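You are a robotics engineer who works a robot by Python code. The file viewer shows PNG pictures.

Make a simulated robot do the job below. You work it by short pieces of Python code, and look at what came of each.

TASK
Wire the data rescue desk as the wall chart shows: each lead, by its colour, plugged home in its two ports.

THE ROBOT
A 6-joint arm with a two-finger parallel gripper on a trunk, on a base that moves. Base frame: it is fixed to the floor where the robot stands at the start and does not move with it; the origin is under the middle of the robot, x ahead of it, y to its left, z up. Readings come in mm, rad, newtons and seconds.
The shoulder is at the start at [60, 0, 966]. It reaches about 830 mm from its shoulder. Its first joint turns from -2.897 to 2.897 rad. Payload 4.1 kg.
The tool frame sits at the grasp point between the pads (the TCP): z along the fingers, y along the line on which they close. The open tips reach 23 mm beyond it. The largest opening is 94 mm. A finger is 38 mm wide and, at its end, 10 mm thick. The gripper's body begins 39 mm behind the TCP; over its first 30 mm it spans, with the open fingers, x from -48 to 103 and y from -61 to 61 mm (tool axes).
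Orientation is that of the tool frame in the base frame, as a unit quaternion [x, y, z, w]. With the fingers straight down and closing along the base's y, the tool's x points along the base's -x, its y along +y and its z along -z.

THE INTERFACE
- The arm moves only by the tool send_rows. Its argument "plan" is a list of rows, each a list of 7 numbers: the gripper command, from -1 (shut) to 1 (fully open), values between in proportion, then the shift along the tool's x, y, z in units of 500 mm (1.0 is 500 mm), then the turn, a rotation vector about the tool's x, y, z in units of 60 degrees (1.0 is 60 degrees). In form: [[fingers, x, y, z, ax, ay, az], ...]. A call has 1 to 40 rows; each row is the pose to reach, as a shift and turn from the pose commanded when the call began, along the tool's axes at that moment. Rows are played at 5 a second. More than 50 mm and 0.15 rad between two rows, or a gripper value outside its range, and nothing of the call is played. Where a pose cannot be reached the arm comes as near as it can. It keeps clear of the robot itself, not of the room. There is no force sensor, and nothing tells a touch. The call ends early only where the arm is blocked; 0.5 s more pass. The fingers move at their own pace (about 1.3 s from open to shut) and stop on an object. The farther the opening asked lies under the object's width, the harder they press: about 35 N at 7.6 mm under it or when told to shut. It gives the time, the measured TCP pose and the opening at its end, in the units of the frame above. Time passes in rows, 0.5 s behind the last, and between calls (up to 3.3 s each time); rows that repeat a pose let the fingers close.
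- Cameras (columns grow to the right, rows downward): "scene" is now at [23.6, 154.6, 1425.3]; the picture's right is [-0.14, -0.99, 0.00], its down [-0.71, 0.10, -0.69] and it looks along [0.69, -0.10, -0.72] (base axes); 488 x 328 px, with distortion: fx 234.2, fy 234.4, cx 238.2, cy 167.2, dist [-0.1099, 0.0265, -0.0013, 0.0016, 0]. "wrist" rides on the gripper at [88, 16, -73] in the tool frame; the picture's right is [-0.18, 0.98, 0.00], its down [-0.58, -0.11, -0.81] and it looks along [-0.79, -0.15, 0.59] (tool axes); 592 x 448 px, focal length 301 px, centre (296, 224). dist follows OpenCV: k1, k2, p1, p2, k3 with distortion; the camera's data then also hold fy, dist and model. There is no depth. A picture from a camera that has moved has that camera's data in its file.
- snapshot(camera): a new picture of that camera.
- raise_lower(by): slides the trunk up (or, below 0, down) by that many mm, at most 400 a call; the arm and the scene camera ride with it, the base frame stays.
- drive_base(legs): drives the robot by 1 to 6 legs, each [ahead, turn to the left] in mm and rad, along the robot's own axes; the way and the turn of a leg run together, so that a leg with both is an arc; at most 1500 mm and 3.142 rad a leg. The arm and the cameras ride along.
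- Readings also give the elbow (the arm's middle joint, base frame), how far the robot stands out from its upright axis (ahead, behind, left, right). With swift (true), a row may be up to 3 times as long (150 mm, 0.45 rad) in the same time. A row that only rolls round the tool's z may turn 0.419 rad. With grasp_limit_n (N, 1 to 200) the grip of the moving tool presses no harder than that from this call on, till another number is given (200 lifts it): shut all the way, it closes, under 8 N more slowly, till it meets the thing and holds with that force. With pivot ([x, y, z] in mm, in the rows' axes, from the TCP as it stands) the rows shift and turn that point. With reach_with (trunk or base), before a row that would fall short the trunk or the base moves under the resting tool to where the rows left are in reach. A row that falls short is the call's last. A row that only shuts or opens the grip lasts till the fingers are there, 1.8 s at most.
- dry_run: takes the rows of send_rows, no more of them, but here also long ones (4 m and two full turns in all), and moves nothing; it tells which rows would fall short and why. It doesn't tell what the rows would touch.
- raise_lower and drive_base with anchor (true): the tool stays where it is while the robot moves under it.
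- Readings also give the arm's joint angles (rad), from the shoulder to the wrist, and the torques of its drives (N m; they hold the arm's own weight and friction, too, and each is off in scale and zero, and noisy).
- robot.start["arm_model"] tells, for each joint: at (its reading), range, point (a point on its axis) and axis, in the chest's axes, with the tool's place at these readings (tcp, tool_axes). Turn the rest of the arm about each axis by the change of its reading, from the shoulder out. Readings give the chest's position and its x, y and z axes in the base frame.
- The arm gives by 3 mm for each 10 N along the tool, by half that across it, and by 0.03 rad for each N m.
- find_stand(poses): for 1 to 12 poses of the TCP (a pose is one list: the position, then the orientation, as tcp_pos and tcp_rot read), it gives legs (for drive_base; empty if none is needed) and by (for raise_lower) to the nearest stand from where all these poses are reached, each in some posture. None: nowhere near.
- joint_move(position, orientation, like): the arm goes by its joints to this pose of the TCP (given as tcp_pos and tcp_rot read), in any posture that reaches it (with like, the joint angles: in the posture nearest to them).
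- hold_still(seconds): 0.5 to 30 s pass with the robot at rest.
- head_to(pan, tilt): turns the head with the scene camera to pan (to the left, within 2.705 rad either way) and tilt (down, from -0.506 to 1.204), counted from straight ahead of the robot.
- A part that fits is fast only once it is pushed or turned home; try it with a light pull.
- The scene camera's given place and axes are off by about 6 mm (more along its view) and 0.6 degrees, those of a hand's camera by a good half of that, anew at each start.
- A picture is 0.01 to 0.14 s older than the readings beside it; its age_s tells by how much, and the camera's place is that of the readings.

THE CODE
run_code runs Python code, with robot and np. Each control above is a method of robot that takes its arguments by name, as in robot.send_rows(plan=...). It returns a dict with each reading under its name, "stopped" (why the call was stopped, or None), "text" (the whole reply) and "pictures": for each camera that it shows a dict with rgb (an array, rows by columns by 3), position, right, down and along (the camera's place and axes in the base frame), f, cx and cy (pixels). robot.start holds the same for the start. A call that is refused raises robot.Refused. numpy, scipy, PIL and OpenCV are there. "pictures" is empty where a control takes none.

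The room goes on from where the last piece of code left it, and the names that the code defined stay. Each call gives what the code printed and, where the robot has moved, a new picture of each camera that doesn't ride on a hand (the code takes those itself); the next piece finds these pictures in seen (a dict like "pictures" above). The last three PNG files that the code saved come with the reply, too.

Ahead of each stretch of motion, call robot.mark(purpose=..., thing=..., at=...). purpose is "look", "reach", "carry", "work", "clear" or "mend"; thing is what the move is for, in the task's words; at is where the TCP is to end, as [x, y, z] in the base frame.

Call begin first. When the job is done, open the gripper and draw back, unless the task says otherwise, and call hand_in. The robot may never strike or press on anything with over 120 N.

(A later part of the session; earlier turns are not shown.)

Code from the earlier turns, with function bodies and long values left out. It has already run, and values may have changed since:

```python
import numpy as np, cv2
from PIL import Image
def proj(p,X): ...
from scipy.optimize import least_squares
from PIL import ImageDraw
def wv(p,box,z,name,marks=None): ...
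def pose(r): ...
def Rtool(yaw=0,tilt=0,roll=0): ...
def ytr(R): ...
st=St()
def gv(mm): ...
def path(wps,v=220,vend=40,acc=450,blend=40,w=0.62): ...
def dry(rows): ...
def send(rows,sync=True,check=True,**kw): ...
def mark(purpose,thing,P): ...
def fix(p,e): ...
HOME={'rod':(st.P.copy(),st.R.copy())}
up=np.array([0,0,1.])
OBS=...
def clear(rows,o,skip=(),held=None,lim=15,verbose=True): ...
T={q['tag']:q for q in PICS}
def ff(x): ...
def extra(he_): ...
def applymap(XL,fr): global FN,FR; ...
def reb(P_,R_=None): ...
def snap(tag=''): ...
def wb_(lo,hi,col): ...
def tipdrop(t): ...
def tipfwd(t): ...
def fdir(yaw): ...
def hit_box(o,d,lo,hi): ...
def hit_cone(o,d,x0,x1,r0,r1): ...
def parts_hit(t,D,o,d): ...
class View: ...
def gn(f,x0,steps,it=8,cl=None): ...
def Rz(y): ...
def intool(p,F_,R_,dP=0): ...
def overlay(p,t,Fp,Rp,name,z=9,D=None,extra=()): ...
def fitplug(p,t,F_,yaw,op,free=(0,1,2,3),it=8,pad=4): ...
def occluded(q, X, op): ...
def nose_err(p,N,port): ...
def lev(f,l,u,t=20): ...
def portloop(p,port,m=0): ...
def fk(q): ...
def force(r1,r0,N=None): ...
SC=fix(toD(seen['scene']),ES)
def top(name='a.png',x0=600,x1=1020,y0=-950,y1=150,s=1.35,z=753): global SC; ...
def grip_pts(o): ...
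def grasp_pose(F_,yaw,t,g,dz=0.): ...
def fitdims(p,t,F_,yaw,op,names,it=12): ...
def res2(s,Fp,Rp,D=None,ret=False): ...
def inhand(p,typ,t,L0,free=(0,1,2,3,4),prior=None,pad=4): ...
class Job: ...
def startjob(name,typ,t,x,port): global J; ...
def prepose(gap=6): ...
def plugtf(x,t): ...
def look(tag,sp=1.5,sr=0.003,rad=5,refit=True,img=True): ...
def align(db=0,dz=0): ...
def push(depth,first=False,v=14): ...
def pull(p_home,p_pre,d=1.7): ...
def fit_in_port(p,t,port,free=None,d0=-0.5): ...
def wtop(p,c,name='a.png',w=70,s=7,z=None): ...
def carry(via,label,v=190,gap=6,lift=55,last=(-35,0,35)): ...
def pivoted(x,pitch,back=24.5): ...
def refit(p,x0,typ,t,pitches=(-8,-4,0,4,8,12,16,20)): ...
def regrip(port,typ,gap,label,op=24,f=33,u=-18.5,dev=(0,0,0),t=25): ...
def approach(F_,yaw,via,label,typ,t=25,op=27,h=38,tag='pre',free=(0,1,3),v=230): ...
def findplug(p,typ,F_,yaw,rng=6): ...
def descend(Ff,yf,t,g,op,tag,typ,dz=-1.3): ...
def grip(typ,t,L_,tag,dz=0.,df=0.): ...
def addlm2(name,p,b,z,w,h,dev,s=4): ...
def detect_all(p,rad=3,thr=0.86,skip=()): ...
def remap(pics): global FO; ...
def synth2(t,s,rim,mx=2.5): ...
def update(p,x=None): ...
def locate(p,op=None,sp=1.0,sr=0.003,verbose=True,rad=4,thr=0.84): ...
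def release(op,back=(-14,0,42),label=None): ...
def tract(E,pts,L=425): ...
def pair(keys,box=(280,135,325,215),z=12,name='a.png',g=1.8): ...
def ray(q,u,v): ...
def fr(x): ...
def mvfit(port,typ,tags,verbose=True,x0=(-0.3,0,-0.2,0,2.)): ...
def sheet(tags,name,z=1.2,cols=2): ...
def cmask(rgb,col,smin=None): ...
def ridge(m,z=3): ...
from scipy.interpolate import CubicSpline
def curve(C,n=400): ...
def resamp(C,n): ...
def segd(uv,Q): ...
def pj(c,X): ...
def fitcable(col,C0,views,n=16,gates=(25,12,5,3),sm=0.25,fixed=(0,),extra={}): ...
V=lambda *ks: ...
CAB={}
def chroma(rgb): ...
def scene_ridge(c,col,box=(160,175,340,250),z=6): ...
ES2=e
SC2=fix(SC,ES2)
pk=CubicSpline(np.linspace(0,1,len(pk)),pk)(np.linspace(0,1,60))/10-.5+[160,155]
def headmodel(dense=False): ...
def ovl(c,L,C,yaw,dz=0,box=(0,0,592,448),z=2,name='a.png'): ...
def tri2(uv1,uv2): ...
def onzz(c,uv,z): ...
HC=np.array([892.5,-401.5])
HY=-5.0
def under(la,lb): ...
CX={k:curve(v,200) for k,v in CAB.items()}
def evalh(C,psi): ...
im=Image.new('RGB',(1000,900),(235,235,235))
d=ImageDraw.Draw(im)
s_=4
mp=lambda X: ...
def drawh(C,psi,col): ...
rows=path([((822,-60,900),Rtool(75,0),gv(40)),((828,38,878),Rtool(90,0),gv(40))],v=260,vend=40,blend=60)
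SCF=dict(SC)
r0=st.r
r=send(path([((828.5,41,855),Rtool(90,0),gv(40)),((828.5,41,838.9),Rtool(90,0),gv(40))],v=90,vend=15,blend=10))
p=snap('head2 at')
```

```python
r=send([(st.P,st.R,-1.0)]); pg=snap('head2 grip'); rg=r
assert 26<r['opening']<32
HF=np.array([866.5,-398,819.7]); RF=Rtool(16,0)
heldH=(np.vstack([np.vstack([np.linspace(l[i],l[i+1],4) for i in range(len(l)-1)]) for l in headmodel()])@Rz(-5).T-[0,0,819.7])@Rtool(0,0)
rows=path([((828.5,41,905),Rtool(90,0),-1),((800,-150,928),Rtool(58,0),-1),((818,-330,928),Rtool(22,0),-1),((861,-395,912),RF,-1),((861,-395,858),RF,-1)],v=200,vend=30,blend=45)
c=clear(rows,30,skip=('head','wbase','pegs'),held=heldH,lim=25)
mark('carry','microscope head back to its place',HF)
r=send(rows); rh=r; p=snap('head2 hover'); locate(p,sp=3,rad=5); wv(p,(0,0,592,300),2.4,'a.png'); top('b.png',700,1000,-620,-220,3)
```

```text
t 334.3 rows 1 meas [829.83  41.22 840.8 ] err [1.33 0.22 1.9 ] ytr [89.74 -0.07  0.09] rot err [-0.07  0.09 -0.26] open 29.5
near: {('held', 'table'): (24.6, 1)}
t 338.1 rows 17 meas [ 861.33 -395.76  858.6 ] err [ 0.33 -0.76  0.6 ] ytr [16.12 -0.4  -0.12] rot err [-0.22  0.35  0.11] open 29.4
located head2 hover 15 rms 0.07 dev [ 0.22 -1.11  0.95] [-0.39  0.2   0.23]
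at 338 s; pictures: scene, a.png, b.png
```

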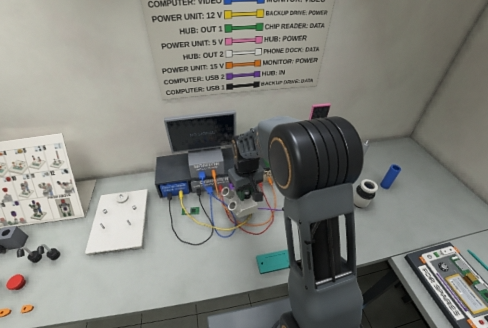

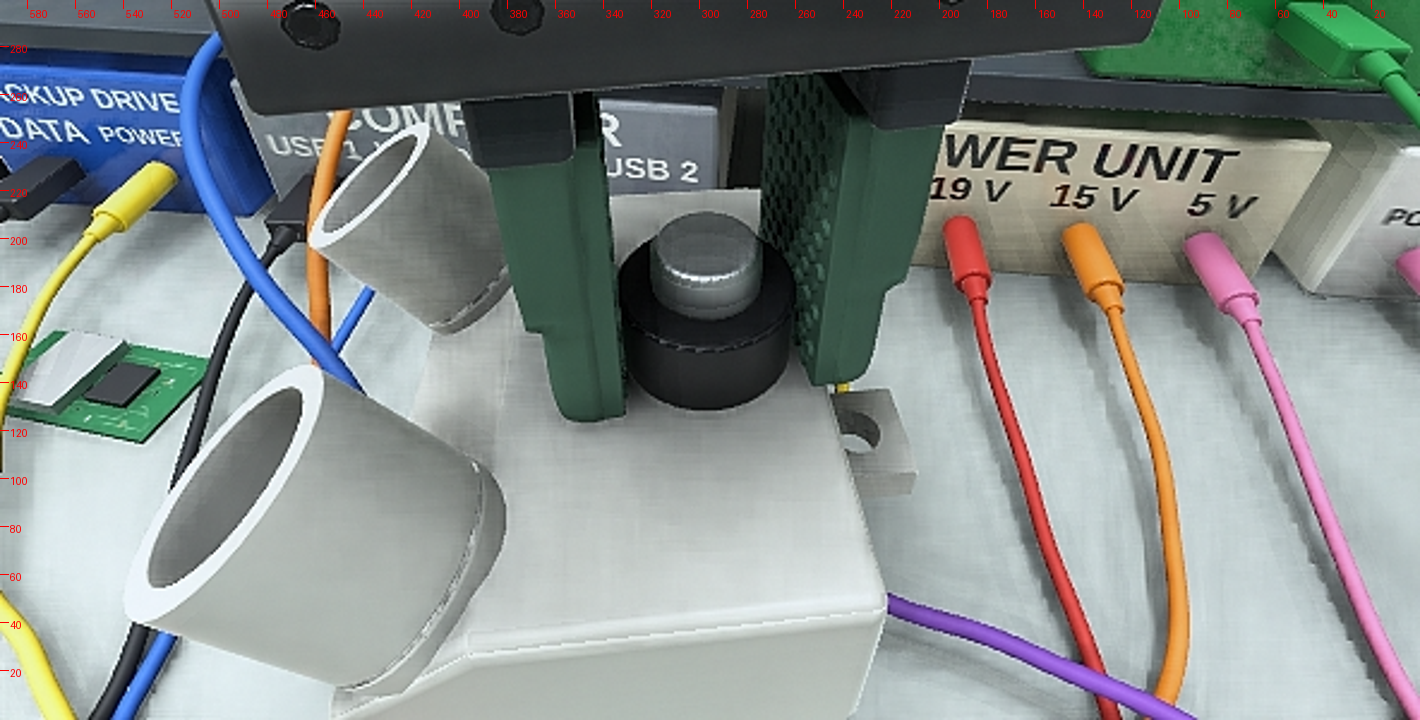

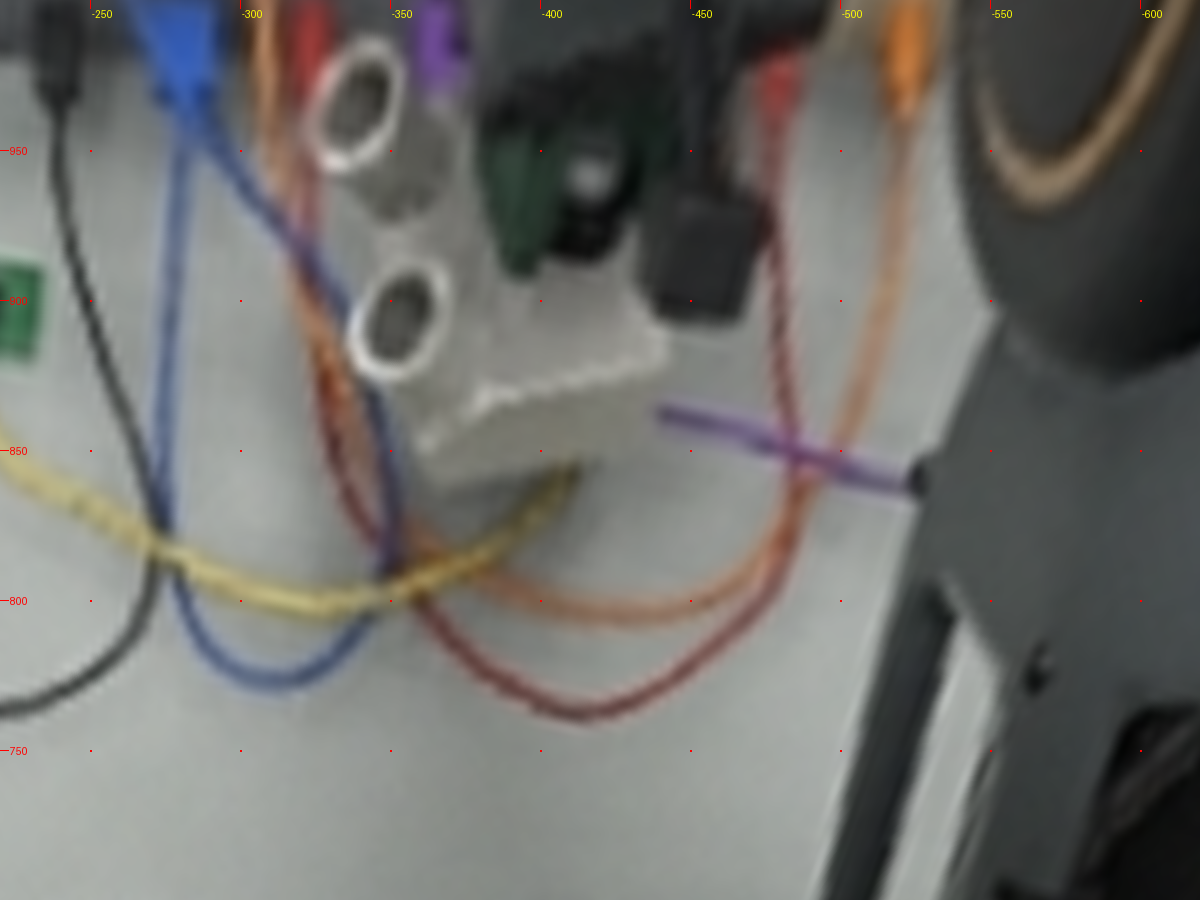

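```python
print(T['head at']['Pt'],T['head grip']['Pt'], pose(T['head grip']['r'])[0])
vw=V('way1','USB2 out','head2 hover'); vw['scene']=(SC2,1.0)
CAB['purple']=fitcable('purple',CAB['purple'],vw,n=14,fixed=(0,),extra={'scene':pk},gates=(25,12,5)); CX['purple']=curve(CAB['purple'],200)
print(evalh(np.array([861,-396.]),11)); print(evalh(np.array([866,-398.5]),11))
```

```text
[ 893.74 -401.47  819.72] [ 893.74 -401.47  819.72] [ 894.27 -400.81  820.9 ]
purple {'way1': (469, 0.39), 'USB2 out': (221, 0.75), 'head2 hover': (208, 0.67), 'scene': (60, 0.27)}
[[ 940. -366.  770.]
 [ 920. -369.  767.]
 [ 902. -378.  766.]
 [ 887. -391.  764.]
 [ 874. -406.  763.]
 [ 862. -422.  763.]
 [ 851. -438.  764.]
 [ 844. -456.  768.]
 [ 837. -474.  770.]
 [ 831. -492.  770.]
 [ 827. -510.  766.]
 [ 826. -529.  763.]
 [ 825. -547.  759.]
 [ 826. -566.  754.]]
({'blue': (41.5, 5.5), 'orange': (48.0, 11.3), 'yellow': (38.0, 7.1), 'red': (47.0, 0.0), 'purple': (29.4, 9.2)}, np.float64(36.74070070712772), np.float64(31.976553910638962), array([ 857.66, -378.82]))
({'blue': (46.0, 4.5), 'orange': (53.0, 9.2), 'yellow': (37.7, 7.1), 'red': (50.7, 0.0), 'purple': (24.0, 9.4)}, np.float64(31.484280471536206), np.float64(26.669270706189174), array([ 862.66, -381.32]))
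at 338 s; pictures: none, as the robot has not moved
```

```python
HF=np.array([868,-398.3,819.2])
r=send(path([((865,-397,834),RF,-1),(HF,RF,-1)],v=50,vend=10,blend=8)); print('F',force(r,rh,N=np.zeros(3)))
p=snap('head2 down'); locate(p,sp=3,rad=5); wv(p,(0,0,592,300),2.4,'a.png'); pair(['head2 hover','head2 down'],box=(200,0,550,250),z=2,name='b.png',g=1)
```

```text
t 339.3 rows 5 meas [ 868.66 -396.9   821.6 ] err [0.66 1.4  2.4 ] ytr [15.53 -0.15  0.29] rot err [ 0.23  0.22 -0.47] open 29.4
F [-0.69 -0.25  0.93]
located head2 down 8 rms 0.08 dev [-0.34 -0.37  1.22] [ 0.02  0.04 -0.21]
at 339 s; pictures: scene, a.png, b.png
```

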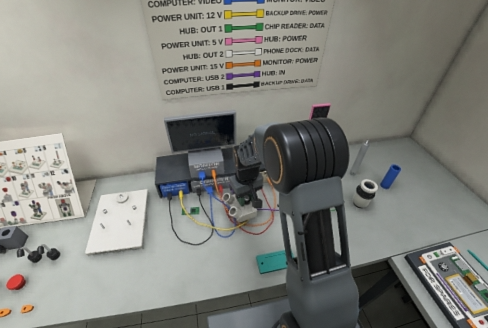

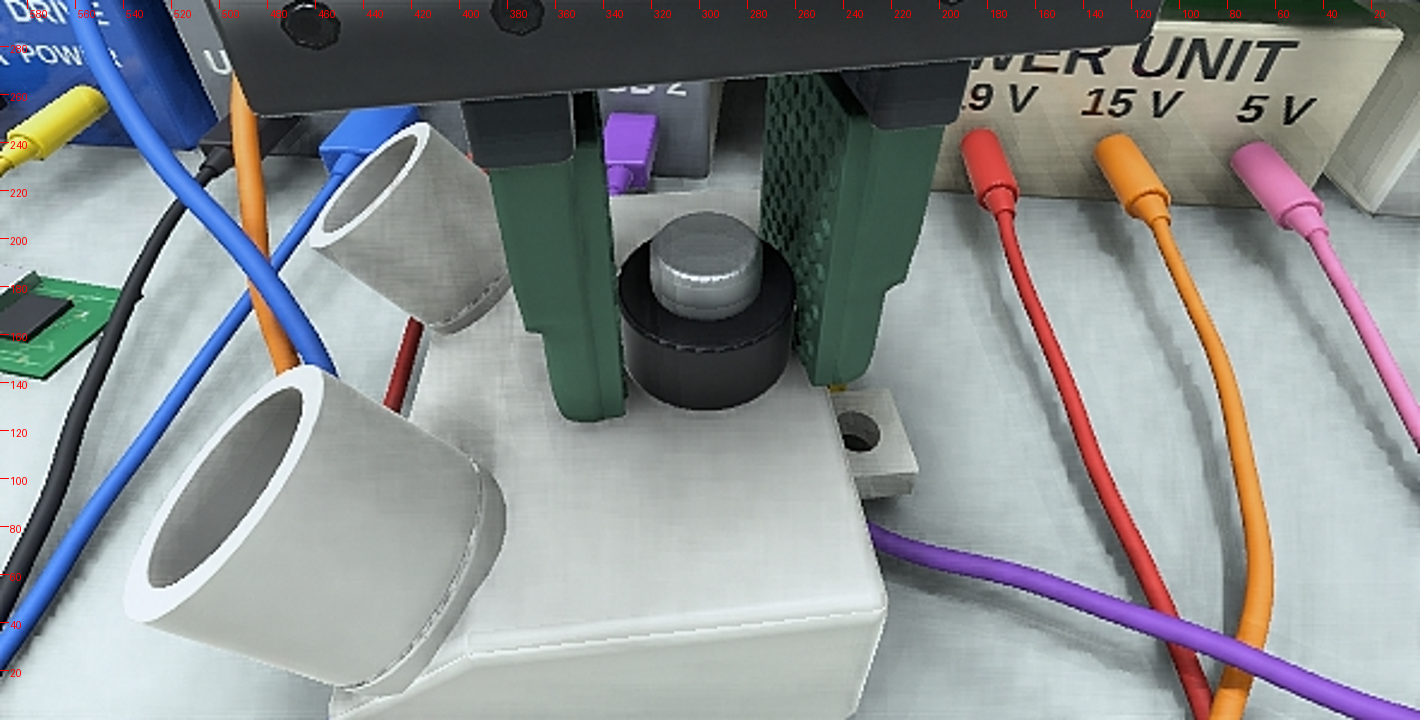

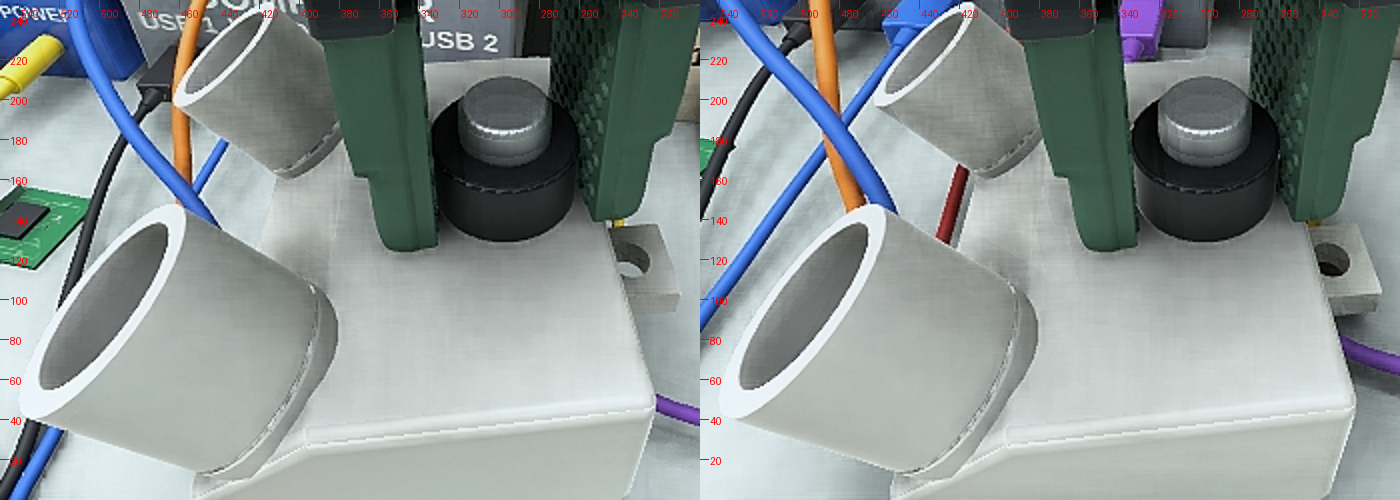

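```python
r1=send([(HF-up*1.4,RF,-1)]); print('F',force(r1,r,N=np.zeros(3)))
mark('clear','microscope head',HF+up*70)
r=send([(st.P,RF,gv(39))])
p=snap('head2 open'); locate(p,sp=3,rad=5); pair(['head2 down','head2 open'],box=(200,0,550,250),z=2,name='a.png',g=1)
```

```text
t 339.7 rows 1 meas [ 868.85 -396.96  821.2 ] err [0.85 1.34 3.4 ] ytr [15.53 -0.15  0.29] rot err [ 0.23  0.22 -0.47] open 29.4
F [ 0.62  0.29 -3.23]
t 340.7 rows 1 meas [ 869.13 -397.06  821.1 ] err [1.13 1.24 3.3 ] ytr [15.53 -0.01  0.36] rot err [ 0.35  0.11 -0.47] open 39.3
located head2 open 8 rms 0.08 dev [ 0.08 -0.35  2.28] [ 0.07  0.02 -0.28]
at 341 s; pictures: scene, a.png
```

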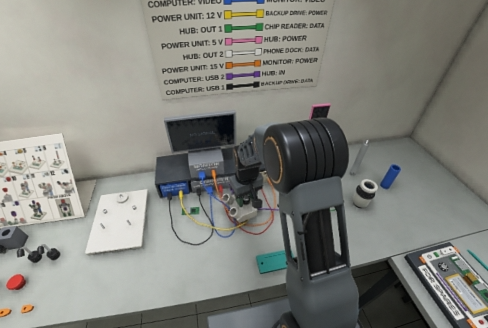

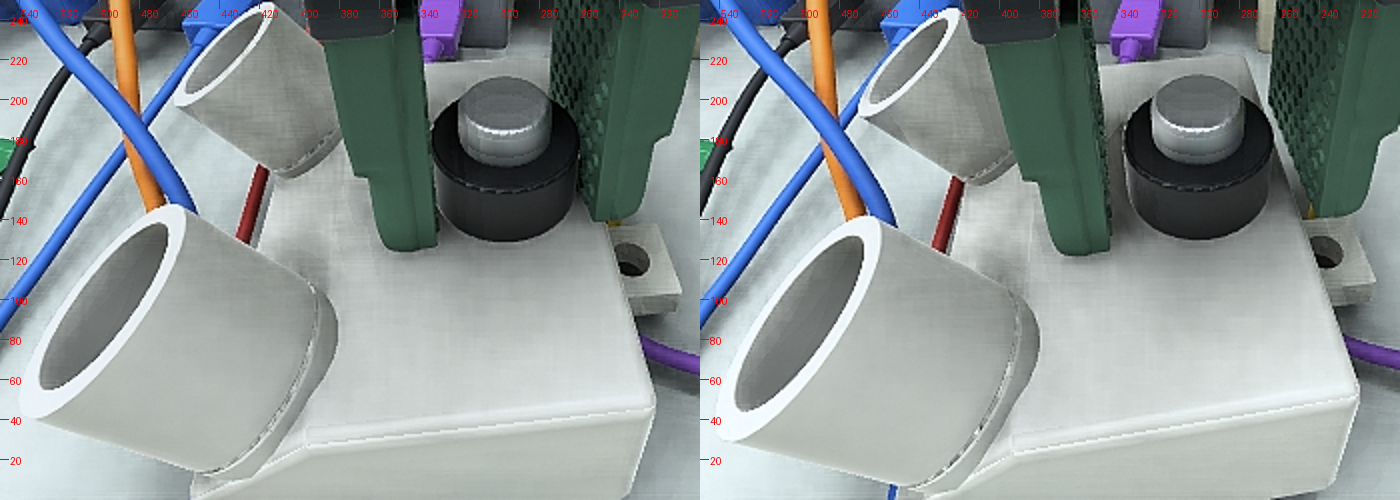

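```python
OBS['head']=('box',(810,-440,750),(920,-315,822))
rows=path([((868,-398.3,870),RF,gv(39)),((845,-470,912),Rtool(8,0),gv(60)),((815,-640,915),Rtool(-6,0),gv(66))],v=220,vend=60,blend=35)
clear(rows,60,skip=('head',))
r=send(rows[:4]+rows[4:]); 
p=snap('way2'); locate(p,rad=5); wv(p,(0,0,592,300),2.4,'a.png'); top('b.png',700,1000,-620,-220,3)
```

```text
near: {}
t 342.9 rows 9 meas [ 815.39 -640.37  917.  ] err [ 0.39 -0.37  2.  ] ytr [-6.16 -0.    0.  ] rot err [ 0.    0.   -0.16] open 66.6
located way2 11 rms 0.05 dev [ 0.32 -0.32  0.78] [-0.02 -0.06  0.03]
at 343 s; pictures: scene, a.png, b.png
```

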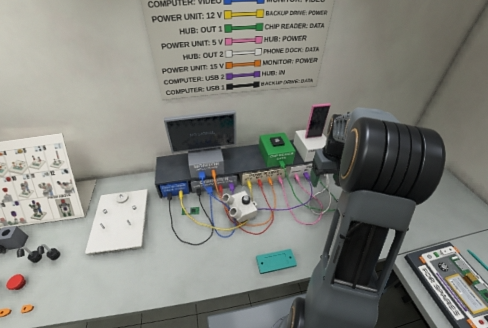

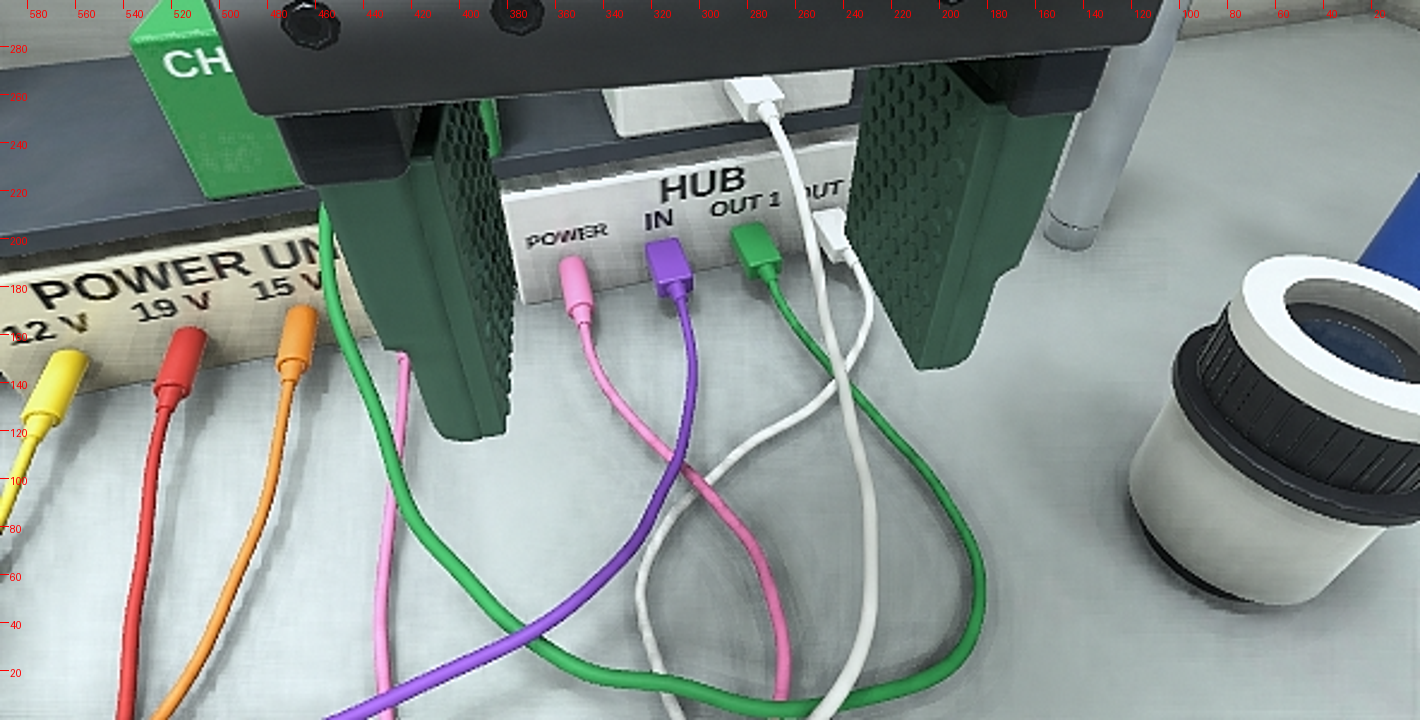

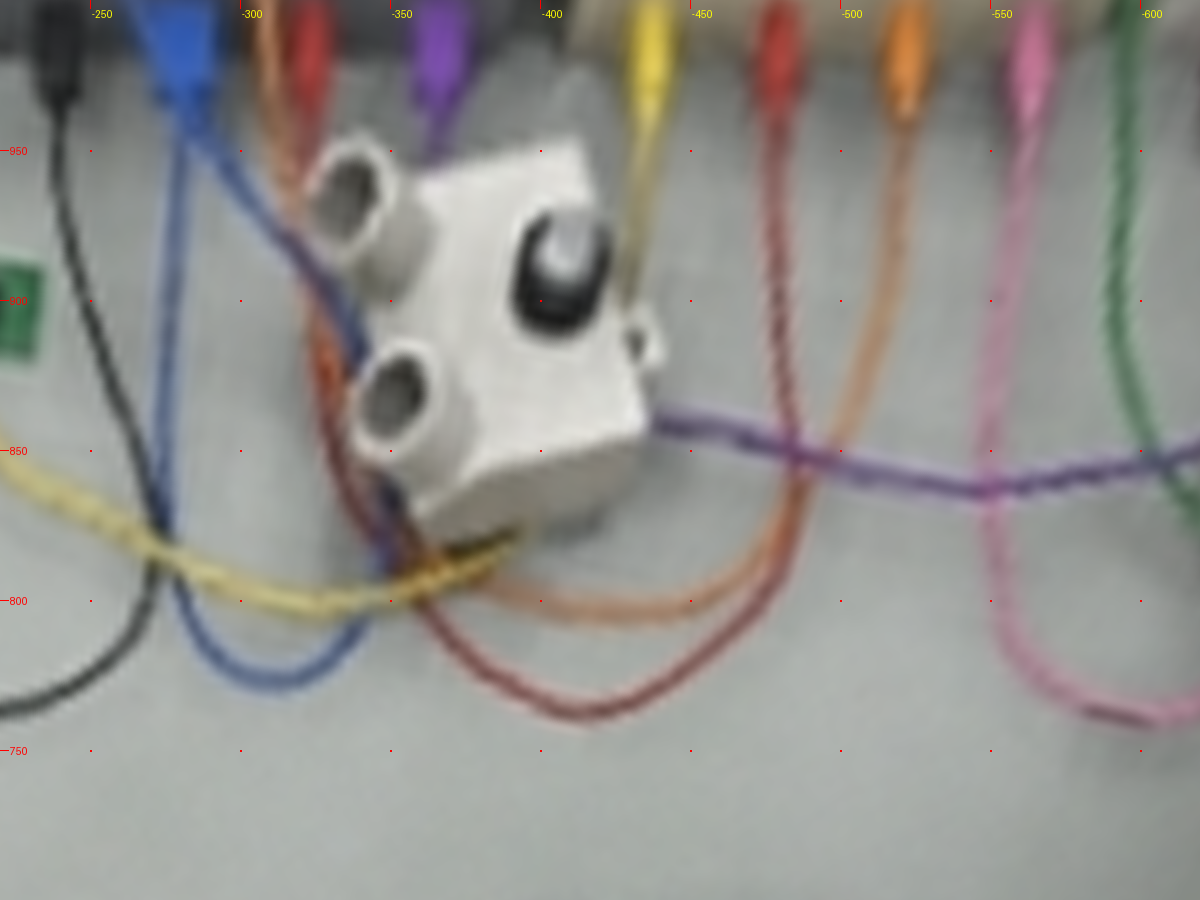

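```python
sheet(['dock out','dock pre','IN out','whiteR pre'],'a.png',z=1.2)
CAB['pink']=fitcable('pink',[(940,-558,770),(895,-555,761),(845,-548,754),(790,-553,752),(760,-600,753),(790,-650,758),(835,-668,756),(875,-652,758),(910,-632,764),(940,-627,770)],V('way2','way1','bk side','head2 hover','dock out','IN out'),n=20,fixed=(0,-1))
CAB['green']=fitcable('green',[(940,-554,852),(900,-560,835),(850,-575,795),(815,-610,765),(797,-660,756),(795,-705,753),(835,-732,753),(890,-720,760),(940,-709,770)],V('way2','way1','bk side','dock out','IN out'),n=20,fixed=(0,-1))
```

```text
pink {'way2': (465, 0.46), 'way1': (413, 0.44), 'bk side': (216, 1.18), 'head2 hover': (261, 0.3), 'IN out': (125, 0.78)}
[[ 940. -557.  769.]
 [ 918. -556.  764.]
 [ 896. -554.  760.]
 [ 873. -551.  756.]
 [ 850. -551.  753.]
 [ 826. -555.  749.]
 [ 803. -564.  743.]
 [ 777. -568.  742.]
 [ 753. -568.  751.]
 [ 762. -592.  755.]
 [ 773. -615.  753.]
 [ 786. -637.  751.]
 [ 800. -658.  751.]
 [ 822. -666.  751.]
 [ 846. -665.  752.]
 [ 865. -654.  759.]
 [ 884. -643.  761.]
 [ 902. -632.  763.]
 [ 921. -627.  764.]
 [ 940. -627.  770.]]
green {'way2': (866, 0.5), 'way1': (286, 0.23), 'bk side': (101, 0.81), 'IN out': (156, 0.47)}
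[[ 940. -554.  852.]
 [ 915. -554.  846.]
 [ 893. -558.  834.]
 [ 874. -564.  820.]
 [ 856. -569.  805.]
 [ 843. -577.  794.]
 [ 831. -588.  785.]
 [ 821. -599.  775.]
 [ 813. -614.  766.]
 [ 807. -632.  763.]
 [ 796. -654.  761.]
 [ 791. -683.  761.]
 [ 795. -713.  762.]
 [ 818. -723.  776.]
 [ 853. -703.  800.]
 [ 890. -685.  821.]
 [ 897. -705.  798.]
 [ 878. -707.  773.]
 [ 909. -707.  768.]
 [ 940. -708.  770.]]
at 343 s; pictures: a.png
```

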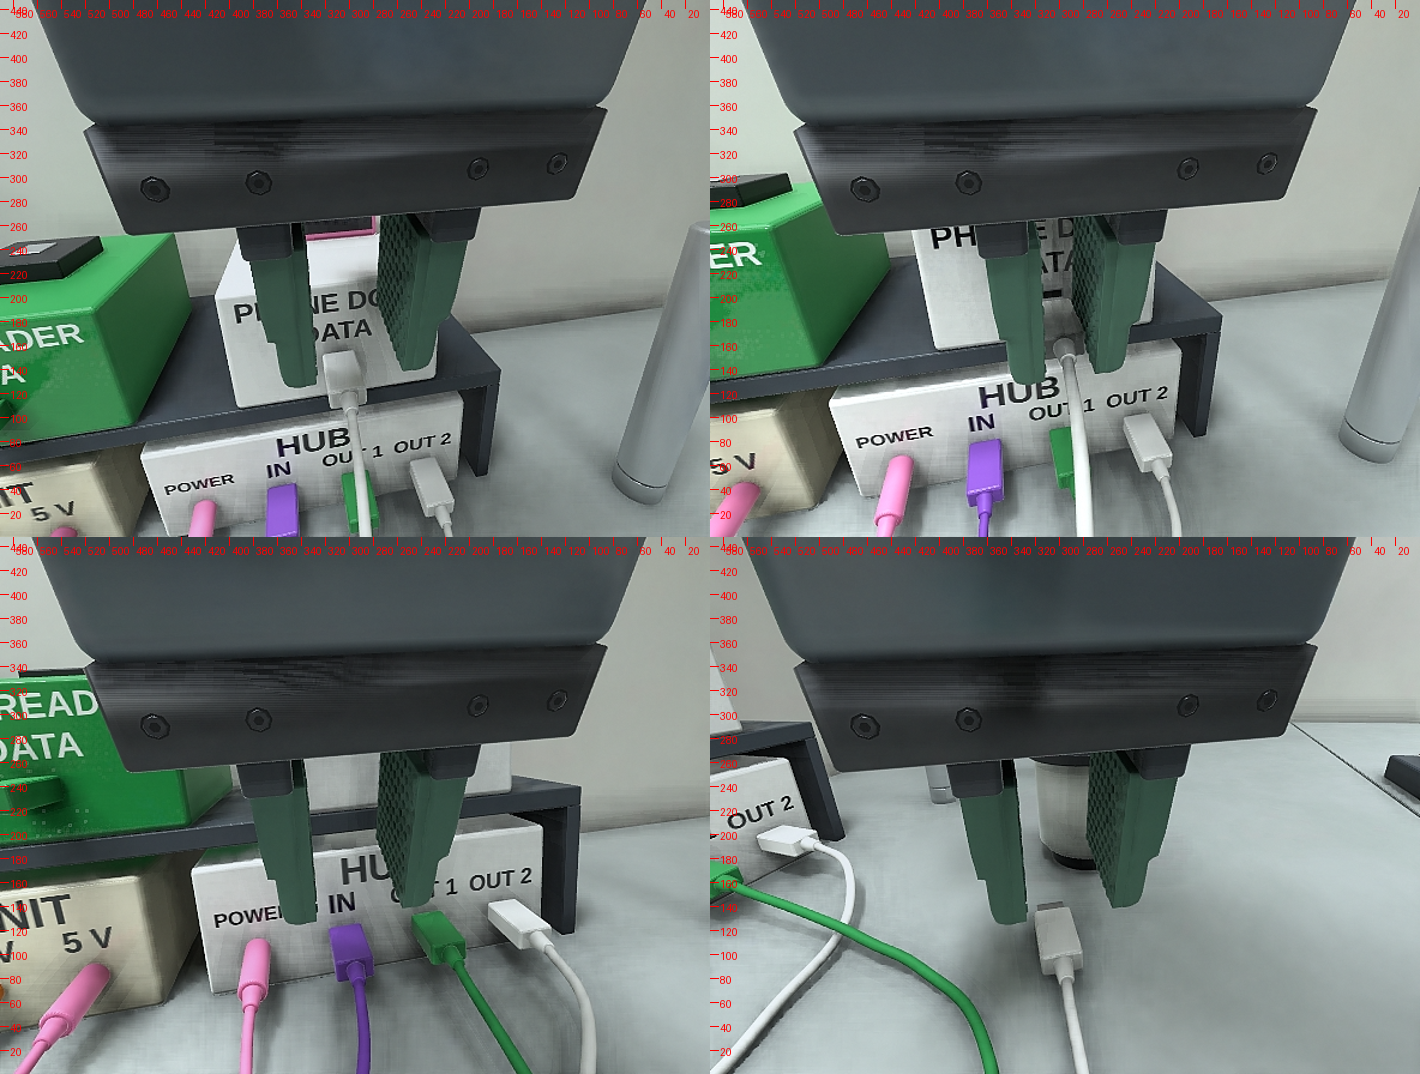

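```python
def dens(pk,n=80): pk=np.array(pk,float); s_=np.r_[0,np.cumsum(np.linalg.norm(np.diff(pk,axis=0),axis=1))]; return CubicSpline(s_,pk)(np.linspace(0,s_[-1],n))
w2=lambda pk:np.array([591.5,299.5])-dens(pk)/2.4
s2=lambda pk:dens(pk,40)/10-.5+[215,125]
# refine the scene camera on all leads known so far
SRF={k:scene_ridge(SCF,k,box=(215,160,345,240)) for k in ['orange','yellow','red','pink','green']}
use={'orange':CAB['orange'],'yellow':CAB['yellow'][:8],'red':CAB['red'],'pink':CAB['pink'][:5],'green':CAB['green'][:10]}
plg=[((975,-668,770.7),(908,488)),((975,-709,770.7),(1003,476)),((975,-627,770.7),(812,498)),((975,-704.5,852.6),(1040,320)),((975,-366,770.7),(163,598))]
e=ES2.copy()
for g_ in (3,1.5,1):
    q=fix(SCF,e); sel={k:SRF[k][(lambda o:(o[1]<g_)&(o[2]>3)&(o[2]<396))(segd(SRF[k],proj(q,curve(use[k]))))] for k in use}
    f=lambda e:np.r_[np.concatenate([segd(v,proj(fix(SCF,e),curve(use[k])))[0] for k,v in sel.items() if len(v)])/0.4,((proj(fix(SCF,e),[x[0] for x in plg])-(np.array([x[1] for x in plg])/10-.5+[215,125]))/0.25).ravel(),e/np.array([3,3,3,.01,.01,.01])]
    s_=least_squares(f,e,x_scale=[1,1,1,.002,.002,.002],loss='soft_l1'); e=s_.x
print(e[:3],np.degrees(e[3:]),s_.fun[-16:-6]*.25); ES3=e; SC3=fix(SCF,e)
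vw=V('way2'); vw['scene']=(SC3,1.5)
CAB['white']=fitcable('white',[(940,-704.5,852),(905,-703,838),(865,-700,812),(825,-690,785),(795,-660,760),(800,-630,753),(835,-625,752),(865,-655,752),(885,-700,752),(900,-735,757),(940,-750,770)],vw,n=20,fixed=(0,-1),gates=(40,20,8,4),sm=0.4,
  extra={'way2':np.vstack([w2([(848,258),(866,285),(868,320),(850,360),(825,395),(790,420),(750,445),(712,478),(680,505),(655,540),(642,590),(648,640),(665,690),(678,718)]),w2([(770,115),(795,165),(810,235),(825,320),(845,400),(863,490),(870,570),(862,640),(845,685),(820,718)])]),
         'scene':np.vstack([s2([(1065,365),(1095,420),(1120,500),(1135,600),(1150,690),(1155,750),(1140,820),(1100,865),(1050,887),(1000,880),(960,845)]),s2([(1125,620),(1100,650),(1050,672),(1000,703)])])})
def onplane(c,uvs,zs):
    return np.array([onzz(c,uv,z) for uv,z in zip(uvs,zs)])
W2=lambda pk:np.array([591.5,299.5])-np.array(pk,float)/2.4
print('white lower',np.round(onplane(T['way2']['c'],W2([(848,258),(866,285),(868,320),(850,360),(825,395),(790,420),(750,445),(712,478),(680,505),(655,540),(642,590)]),[770,766,761,756,753,752,752,752,752,752,752])))
CAB['greenR']=onplane(T['way2']['c'],W2([(772,280),(790,320),(825,358),(870,408),(915,455),(955,510),(978,570),(975,625),(945,670),(870,695)]),[770,767,764,762,760,758,757,757,758,760]); print(np.round(CAB['greenR']))
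vw=V('way2','way1'); vw['scene']=(SC3,1.0)
CAB['purpleR']=fitcable('purple',[(940,-668,770),(905,-665,766),(870,-650,768),(840,-615,775),(828,-570,775),(828,-520,770)],vw,n=10,extra={'scene':s2([(935,540),(958,600),(972,680),(965,735),(930,778),(880,802),(800,832),(720,850),(650,852)])})
```

```text
[ 5.65 -0.07  2.3 ] [-0.13 -0.15  0.46] [-0.44 -0.77 -0.58 -1.11 -0.4  -0.21 -0.74 -0.74 -0.24  0.18]
white {'way2': (155, 0.23), 'scene': (78, 0.43)}
[[ 940. -705.  852.]
 [ 915. -701.  852.]
 [ 891. -696.  848.]
 [ 868. -691.  840.]
 [ 846. -688.  829.]
 [ 825. -686.  816.]
 [ 806. -682.  801.]
 [ 792. -673.  784.]
 [ 786. -658.  768.]
 [ 791. -639.  756.]
 [ 809. -629.  751.]
 [ 831. -626.  754.]
 [ 850. -635.  762.]
 [ 859. -654.  769.]
 [ 866. -675.  775.]
 [ 871. -696.  779.]
 [ 883. -716.  781.]
 [ 899. -731.  779.]
 [ 919. -742.  775.]
 [ 940. -750.  770.]]
white lower [[ 947. -747.  770.]
 [ 932. -749.  766.]
 [ 917. -743.  761.]
 [ 903. -729.  756.]
 [ 892. -713.  753.]
 [ 886. -696.  752.]
 [ 879. -677.  752.]
 [ 871. -660.  752.]
 [ 864. -646.  752.]
 [ 854. -635.  752.]
 [ 840. -628.  752.]]
[[ 943. -709.  770.]
 [ 921. -709.  767.]
 [ 901. -716.  764.]
 [ 875. -723.  762.]
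 [ 854. -730.  760.]
 [ 833. -733.  758.]
 [ 814. -730.  757.]
 [ 800. -720.  757.]
 [ 792. -705.  758.]
 [ 792. -681.  760.]]
purple {'way2': (405, 0.43), 'way1': (166, 0.36), 'scene': (33, 0.89)}
[[ 940. -668.  770.]
 [ 916. -665.  769.]
 [ 892. -658.  771.]
 [ 870. -648.  774.]
 [ 849. -635.  780.]
 [ 831. -620.  788.]
 [ 819. -599.  792.]
 [ 814. -575.  795.]
 [ 809. -551.  796.]
 [ 807. -526.  795.]]
at 343 s; pictures: none, as the robot has not moved
```

```python
c=T['dock out']['c']; print(c['position'])
wv(T['dock out'],(220,0,380,170),6,'a.png',marks=proj(c,curve(CAB['white'],120)[:25]))
print(ytr(T['tube pre']['R']) if False else '', T['tube park']['P'], T['rod park']['P'])
sheet(['tube pre','tube at','tube park','rod at'],'b.png',z=1.2)
```

```text
[ 829.02 -689.17  959.55]
 [ 864.56 -978.67  828.88] [ 952.43 -880.57  892.87]
at 343 s; pictures: a.png, b.png
```

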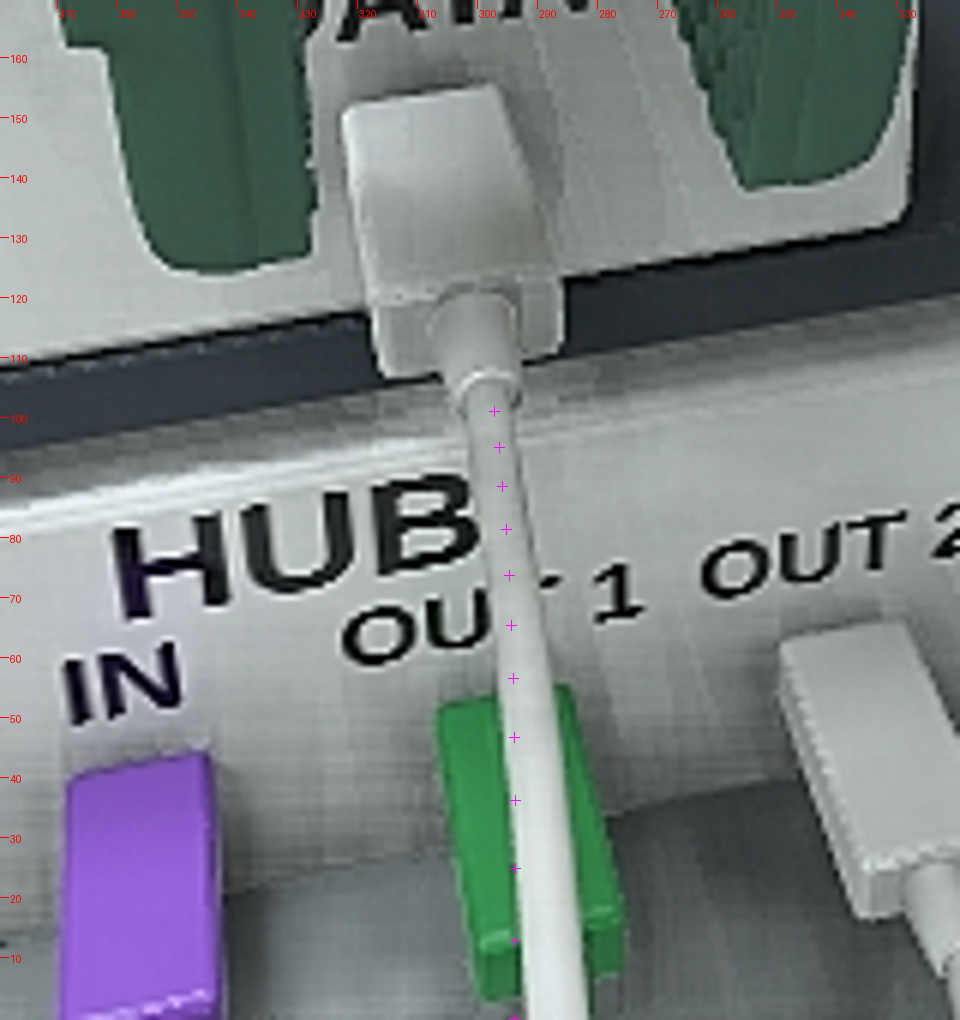

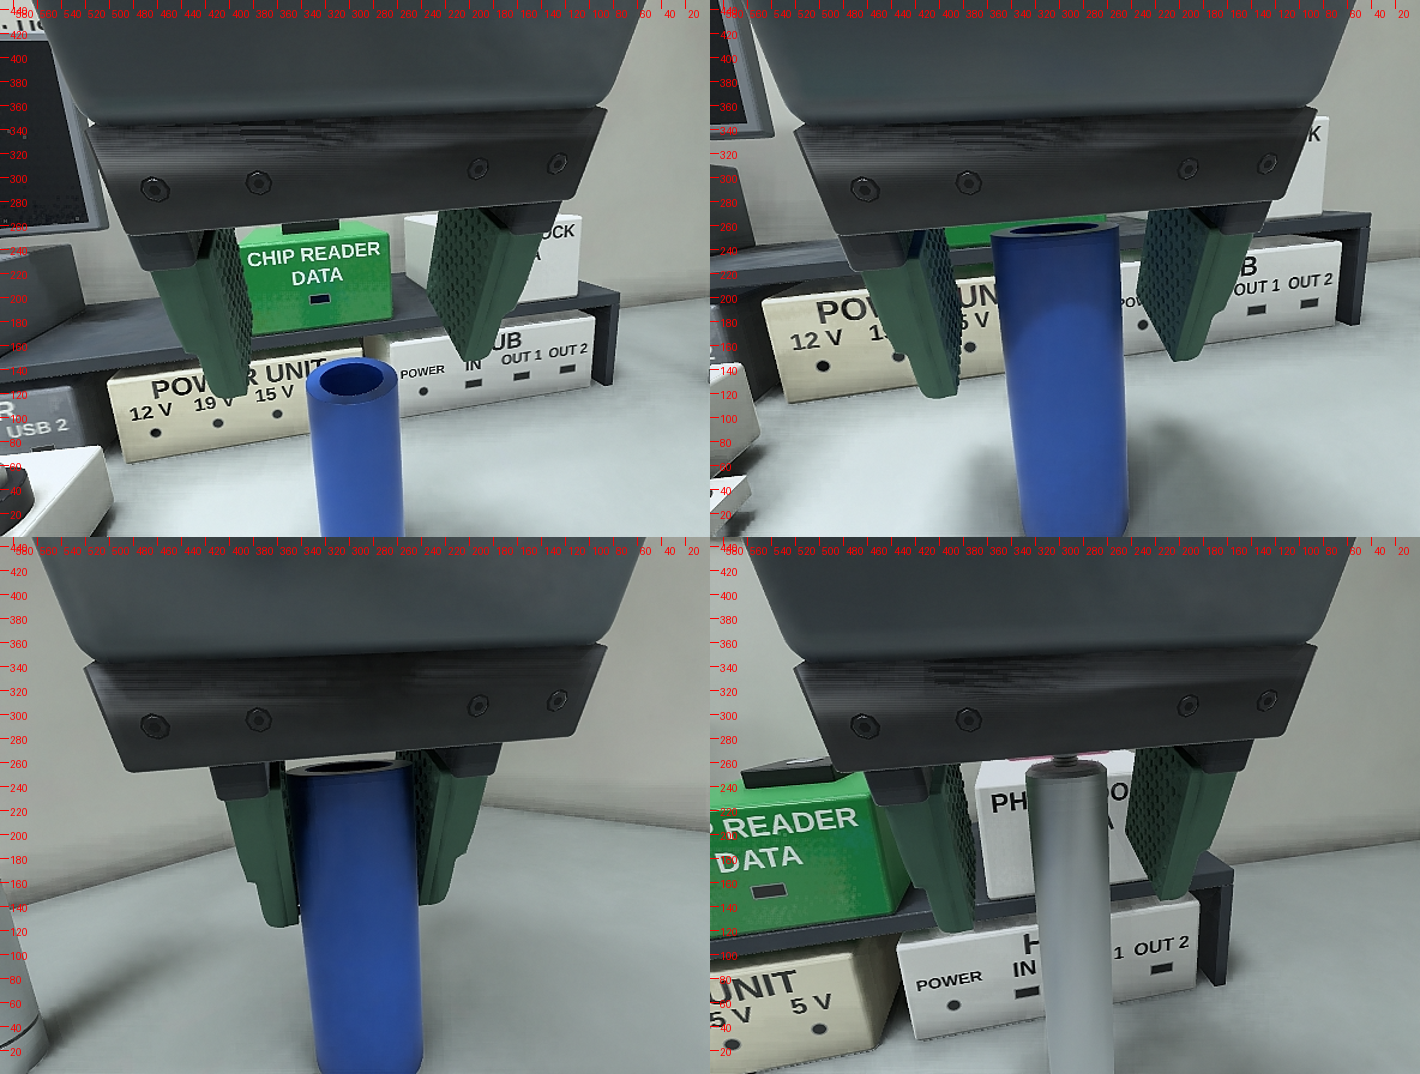

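```python
vw=V('way2','dock out'); vw['scene']=(SC3,0.7)
CAB['whiteU']=fitcable('white',CAB['white'][:10],vw,n=10,fixed=(0,),gates=(20,8,4),sm=0.4,
  extra={'way2':w2([(770,115),(795,165),(810,235),(825,320),(845,400),(863,490),(870,570),(862,640),(845,685),(820,718)]),'dock out':dens([(299.3,103),(297,85),(294.5,65),(291.5,40),(289,20),(287,1)]),
         'scene':s2([(1065,365),(1095,420),(1120,500),(1135,600),(1150,690),(1155,750),(1140,820),(1100,865),(1050,887),(1000,880)])})
CAB['whiteL']=np.array([[947,-747,770],[932,-749,766],[917,-743,761],[903,-729,756],[892,-713,753],[886,-696,752],[879,-677,752],[871,-660,752],[864,-646,752],[854,-635,752],[840,-628,752]],float)
CY={'greenU':curve(CAB['green'][:12],200),'greenR':curve(CAB['greenR'],100),'whiteU':curve(CAB['whiteU'],200),'whiteL':curve(CAB['whiteL'],100),'pinkL':curve(CAB['pink'][:6],100),'pinkR':curve(CAB['pink'][12:],100),'purple':curve(CAB['purpleR'],200),'orange':CX['orange']}
def gaps(C,rad): return {k:round(float(np.linalg.norm(X[:,:2]-C,axis=1).min()-rad-1.7),1) for k,X in CY.items() if np.linalg.norm(X[:,:2]-C,axis=1).min()-rad<25}
def boxd(X,lo,hi): return np.linalg.norm(np.maximum(np.maximum(np.array(lo)-X,X-np.array(hi)),0),axis=1)
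def handgap(P_,R_,o):
    out={}
    for k,X in CY.items():
        l=(X-P_)@R_; l2=l.copy(); l2[:,1]=abs(l2[:,1])
        d=min(boxd(l2,(-19,o/2,-39),(19,o/2+13.5,23)).min(),boxd(l,(-30,-46,-120),(30,46,-39)).min(),boxd(l,(-48,-16,-85),(-28,16,-39)).min(),boxd(l,(75,0,-100),(108,34,-55)).min())-1.7
        if d<25: out[k]=round(float(d),1)
    return out
for C in [(880,-592),(876,-596),(884,-592),(888,-590)]:
    print(C,round(np.linalg.norm(np.array(C)-HOME['tube'][0][:2])),gaps(np.array(C),19))
    for yaw,t,z in [(35,15,838),(50,15,838),(65,15,838),(50,15,842),(50,24,840),(65,5,838)]: print('   ',yaw,t,z,handgap(np.r_[C,z],Rtool(yaw,t),50))
for C in [(910,-683),(908,-681),(905,-680),(915,-684),(920,-685),(900,-679)]: print(C,gaps(np.array(C),12.5),handgap(np.r_[C,893],Rtool(0,20),42))
```

```text
white {'way2': (75, 0.14), 'dock out': (77, 0.29), 'scene': (31, 0.53)}
[[ 940. -704.  852.]
 [ 921. -702.  852.]
 [ 903. -701.  844.]
 [ 886. -698.  835.]
 [ 869. -695.  826.]
 [ 851. -693.  817.]
 [ 834. -691.  809.]
 [ 817. -687.  800.]
 [ 802. -681.  790.]
 [ 791. -671.  777.]]
(880, -592) 33 {'greenU': 7.6, 'pinkL': 18.9}
    35 15 838 {'greenU': -1.7}
    50 15 838 {'greenU': -0.8}
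    65 15 838 {'greenU': 3.2}
    50 15 842 {'greenU': 2.0}
    50 24 840 {'greenU': 1.6}
    65 5 838 {'greenU': 1.3}
(876, -596) 36 {'greenU': 10.6}
    35 15 838 {'greenU': -1.7}
    50 15 838 {'greenU': 0.6}
    65 15 838 {'greenU': 5.5, 'purple': 24.0}
    50 15 842 {'greenU': 3.4}
    50 24 840 {'greenU': 3.8}
    65 5 838 {'greenU': 3.2, 'purple': 24.3}
(884, -592) 33 {'greenU': 8.7, 'pinkL': 18.4}
    35 15 838 {'greenU': -1.7}
    50 15 838 {'greenU': -1.7}
    65 15 838 {'greenU': 0.6}
    50 15 842 {'greenU': -0.6}
    50 24 840 {'greenU': -0.9}
    65 5 838 {'greenU': -1.1}
(888, -590) 33 {'greenU': 8.1, 'pinkL': 16.0}
    35 15 838 {'greenU': -1.7}
    50 15 838 {'greenU': -1.7}
    65 15 838 {'greenU': -1.6}
    50 15 842 {'greenU': -1.7}
    50 24 840 {'greenU': -1.7}
    65 5 838 {'greenU': -1.7}
(910, -683) {'greenR': 13.8, 'whiteU': 4.2, 'whiteL': 12.7, 'purple': 4.8} {'whiteU': 17.3}
(908, -681) {'greenR': 16.3, 'whiteU': 6.1, 'whiteL': 11.4, 'purple': 3.2} {'whiteU': 17.8}
(905, -680) {'greenR': 18.2, 'whiteU': 6.8, 'whiteL': 8.9, 'purple': 2.9} {'whiteU': 18.8}
(915, -684) {'greenR': 11.5, 'whiteU': 3.5, 'whiteL': 17.1, 'purple': 4.8} {'whiteU': 15.7}
(920, -685) {'greenR': 9.4, 'whiteU': 2.7, 'whiteL': 21.5, 'purple': 5.0} {'whiteU': 14.3}
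(900, -679) {'greenR': 20.8, 'whiteU': 7.1, 'whiteL': 4.6, 'purple': 3.1} {'whiteU': 20.5}
at 343 s; pictures: none, as the robot has not moved
```

```python
RT=Rtool(22,15); TP=np.array([863,-978.3,841.])
pre=TP-RT[:,2]*52
rows=path([((832,-830,925),Rtool(8,8),gv(62)),(pre+[-4,25,22],RT,gv(62)),(pre,RT,gv(62))],v=240,vend=40,blend=45)
print(pre,dry(rows+[(TP,RT,gv(62))][:0])); clear(rows,62,lim=25)
print(dry([(TP,RT,0),(np.array([874,-594,841.]),Rtool(62,15),0)]))
mark('reach','blue tube (set aside earlier)',TP)
r=send(rows); p=snap('tube2 pre')
def cylovl(c,C,rad,zs,name='a.png',box=(150,0,450,300),z=3.5):
    th=np.linspace(0,2*np.pi,49); L=[np.c_[rad*np.cos(th),rad*np.sin(th),zz+0*th] for zz in zs]; ovl(c,L,C,0,box=box,z=z,name=name)
cylovl(p['c'],TP,19,(849,800,750))
```

```text
[ 850.52 -983.34  891.23] would fall short: row 8, 9, 10 (row 8: the arm is stretched; short by 31.0 mm and 0.052 rad; no clear posture reaches the last pose from here; it does with the base 300.0 mm ahead and 0.0 to the left; with reach_with the robot looks for a place from which the rows are in reach)
near: {('fing', 'tube'): (22.7, 10)}
would fall short: row 1, 2 (row 1: the arm is stretched; short by 57.0 mm and 0.105 rad; another posture of the arm reaches the last pose; with reach_with the robot looks for a place from which the rows are in reach)
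Traceback (most recent call last):
  File "code228", line 7, in <module>
    r=send(rows); p=snap('tube2 pre')
  File "code14", line 14, in send
    if 'every row is in reach' not in t: raise RuntimeError(t)
                                         ^^^^^^^^^^^^^^^^^^^^^
RuntimeError: would fall short: row 8, 9, 10 (row 8: the arm is stretched; short by 31.0 mm and 0.052 rad; no clear posture reaches the last pose from here; it does with the base 300.0 mm ahead and 0.0 to the left; with reach_with the robot looks for a place from which the rows are in reach)
at 343 s; pictures: scene
```

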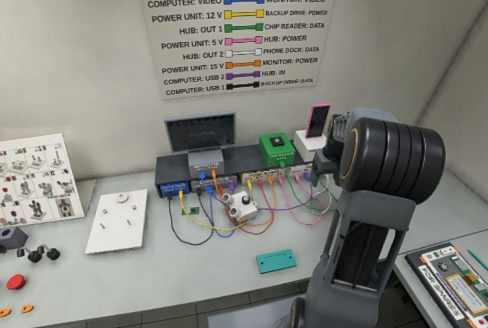

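```python
def reach_ok(wps):
    t=dry([(np.array(P_,float),R_,0) for P_,R_ in wps]); return 'ok' if 'every row is in reach' in t else t[:75]
for yaw in (-15,-5,5,15):
    for t in (24,32,40):
        R_=Rtool(yaw,t); P_=np.array([863,-978.3,838.])
        print(yaw,t,reach_ok([(P_-R_[:,2]*45+[0,0,10],R_),(P_,R_),(P_+[-8,15,60],R_),(P_+[-25,70,110],R_)]),'|',[ (C,handgap(np.r_[C,838],Rtool(yaw+43,t),48).get('greenU')) for C in [(874,-594),(870,-598),(866,-598)]])
print([ (C,gaps(np.array(C),19),round(np.linalg.norm(np.array(C)-HOME['tube'][0][:2]))) for C in [(874,-594),(870,-598),(866,-598)]])
```

```text
-15 24 ok | [((874, -594), -1.7), ((870, -598), -1.7), ((866, -598), -0.3)]
-15 32 ok | [((874, -594), -1.7), ((870, -598), -0.3), ((866, -598), 1.8)]
-15 40 ok | [((874, -594), -1.7), ((870, -598), 1.3), ((866, -598), 3.6)]
-5 24 would fall short: row 1, 2, 3 (row 1: the arm is stretched; short by 5.0 mm | [((874, -594), -0.7), ((870, -598), 0.5), ((866, -598), 3.2)]
-5 32 ok | [((874, -594), 0.2), ((870, -598), 2.7), ((866, -598), 5.2)]
-5 40 ok | [((874, -594), 0.8), ((870, -598), 4.4), ((866, -598), 6.5)]
5 24 would fall short: row 1, 2, 3 (row 1: the arm is stretched; short by 22.0 m | [((874, -594), 2.5), ((870, -598), 4.6), ((866, -598), 7.2)]
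5 32 would fall short: row 1, 2, 3 (row 1: the arm is stretched; short by 4.0 mm | [((874, -594), 3.4), ((870, -598), 6.3), ((866, -598), 8.8)]
5 40 ok | [((874, -594), 3.7), ((870, -598), 7.3), ((866, -598), 9.5)]
15 24 would fall short: row 1, 2, 3 (row 1: the arm is stretched; short by 38.0 m | [((874, -594), 5.7), ((870, -598), 8.3), ((866, -598), 10.8)]
15 32 would fall short: row 1, 2, 3 (row 1: the arm is stretched; short by 26.0 m | [((874, -594), 6.6), ((870, -598), 9.8), ((866, -598), 12.2)]
15 40 would fall short: row 1, 2, 3 (row 1: the arm is stretched; short by 17.0 m | [((874, -594), 6.8), ((870, -598), 10.5), ((866, -598), 12.7)]
[((874, -594), {'greenU': 8.2, 'pinkL': 21.5}, 35), ((870, -598), {'greenU': 11.3, 'whiteL': 19.0, 'purple': 21.9}, 39), ((866, -598), {'greenU': 10.0, 'whiteL': 17.1, 'purple': 19.5}, 40)]
at 343 s; pictures: scene
```

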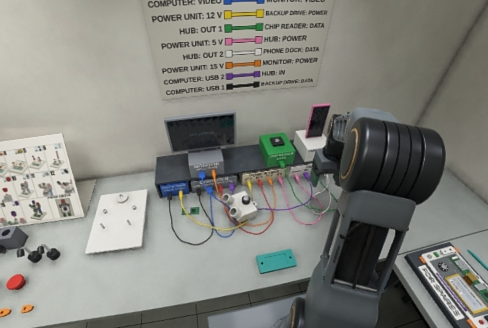

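```python
RT=Rtool(-3,32); TP=np.array([863,-978.3,841.]); TF=np.array([870,-594,841.]); RTF=Rtool(43,32)
print(handgap(TF,RTF,48),gaps(TF[:2],19)); print(reach_ok([(TF+up*100,RTF),(TF,RTF),(TF-RTF[:,2]*40+up*20,RTF)]))
pre=TP+[-26,1.4,42]
rows=path([((825,-830,940),Rtool(-5,16),gv(62)),(pre+[-8,18,30],RT,gv(62)),(pre,RT,gv(62))],v=240,vend=40,blend=45)
print(dry(rows)); clear(rows,62,lim=30)
def cylovl(c,C,rad,zs,name='a.png',box=(150,0,450,300),z=3.5):
    th=np.linspace(0,2*np.pi,49); L=[np.c_[rad*np.cos(th),rad*np.sin(th),zz+0*th] for zz in zs]; ovl(c,L,C,0,box=box,z=z,name=name)
if 'every row' in dry(rows):
    mark('reach','blue tube (set aside earlier)',TP)
    r=send(rows); p=snap('tube2 pre'); cylovl(p['c'],TP,19,(849,800,750))
```

```text
{'greenU': 6.7} {'greenU': 7.4, 'whiteL': 22.5, 'pinkL': 22.0}
ok
every row is in reach
near: {('fing', 'tube'): (19.9, 10)}
t 345.3 rows 10 meas [ 834.9  -978.12  883.5 ] err [-2.1  -1.22  0.5 ] ytr [-3.19 31.91  0.17] rot err [ 0.18  0.08 -0.19] open 62.2
at 345 s; pictures: scene, a.png
```

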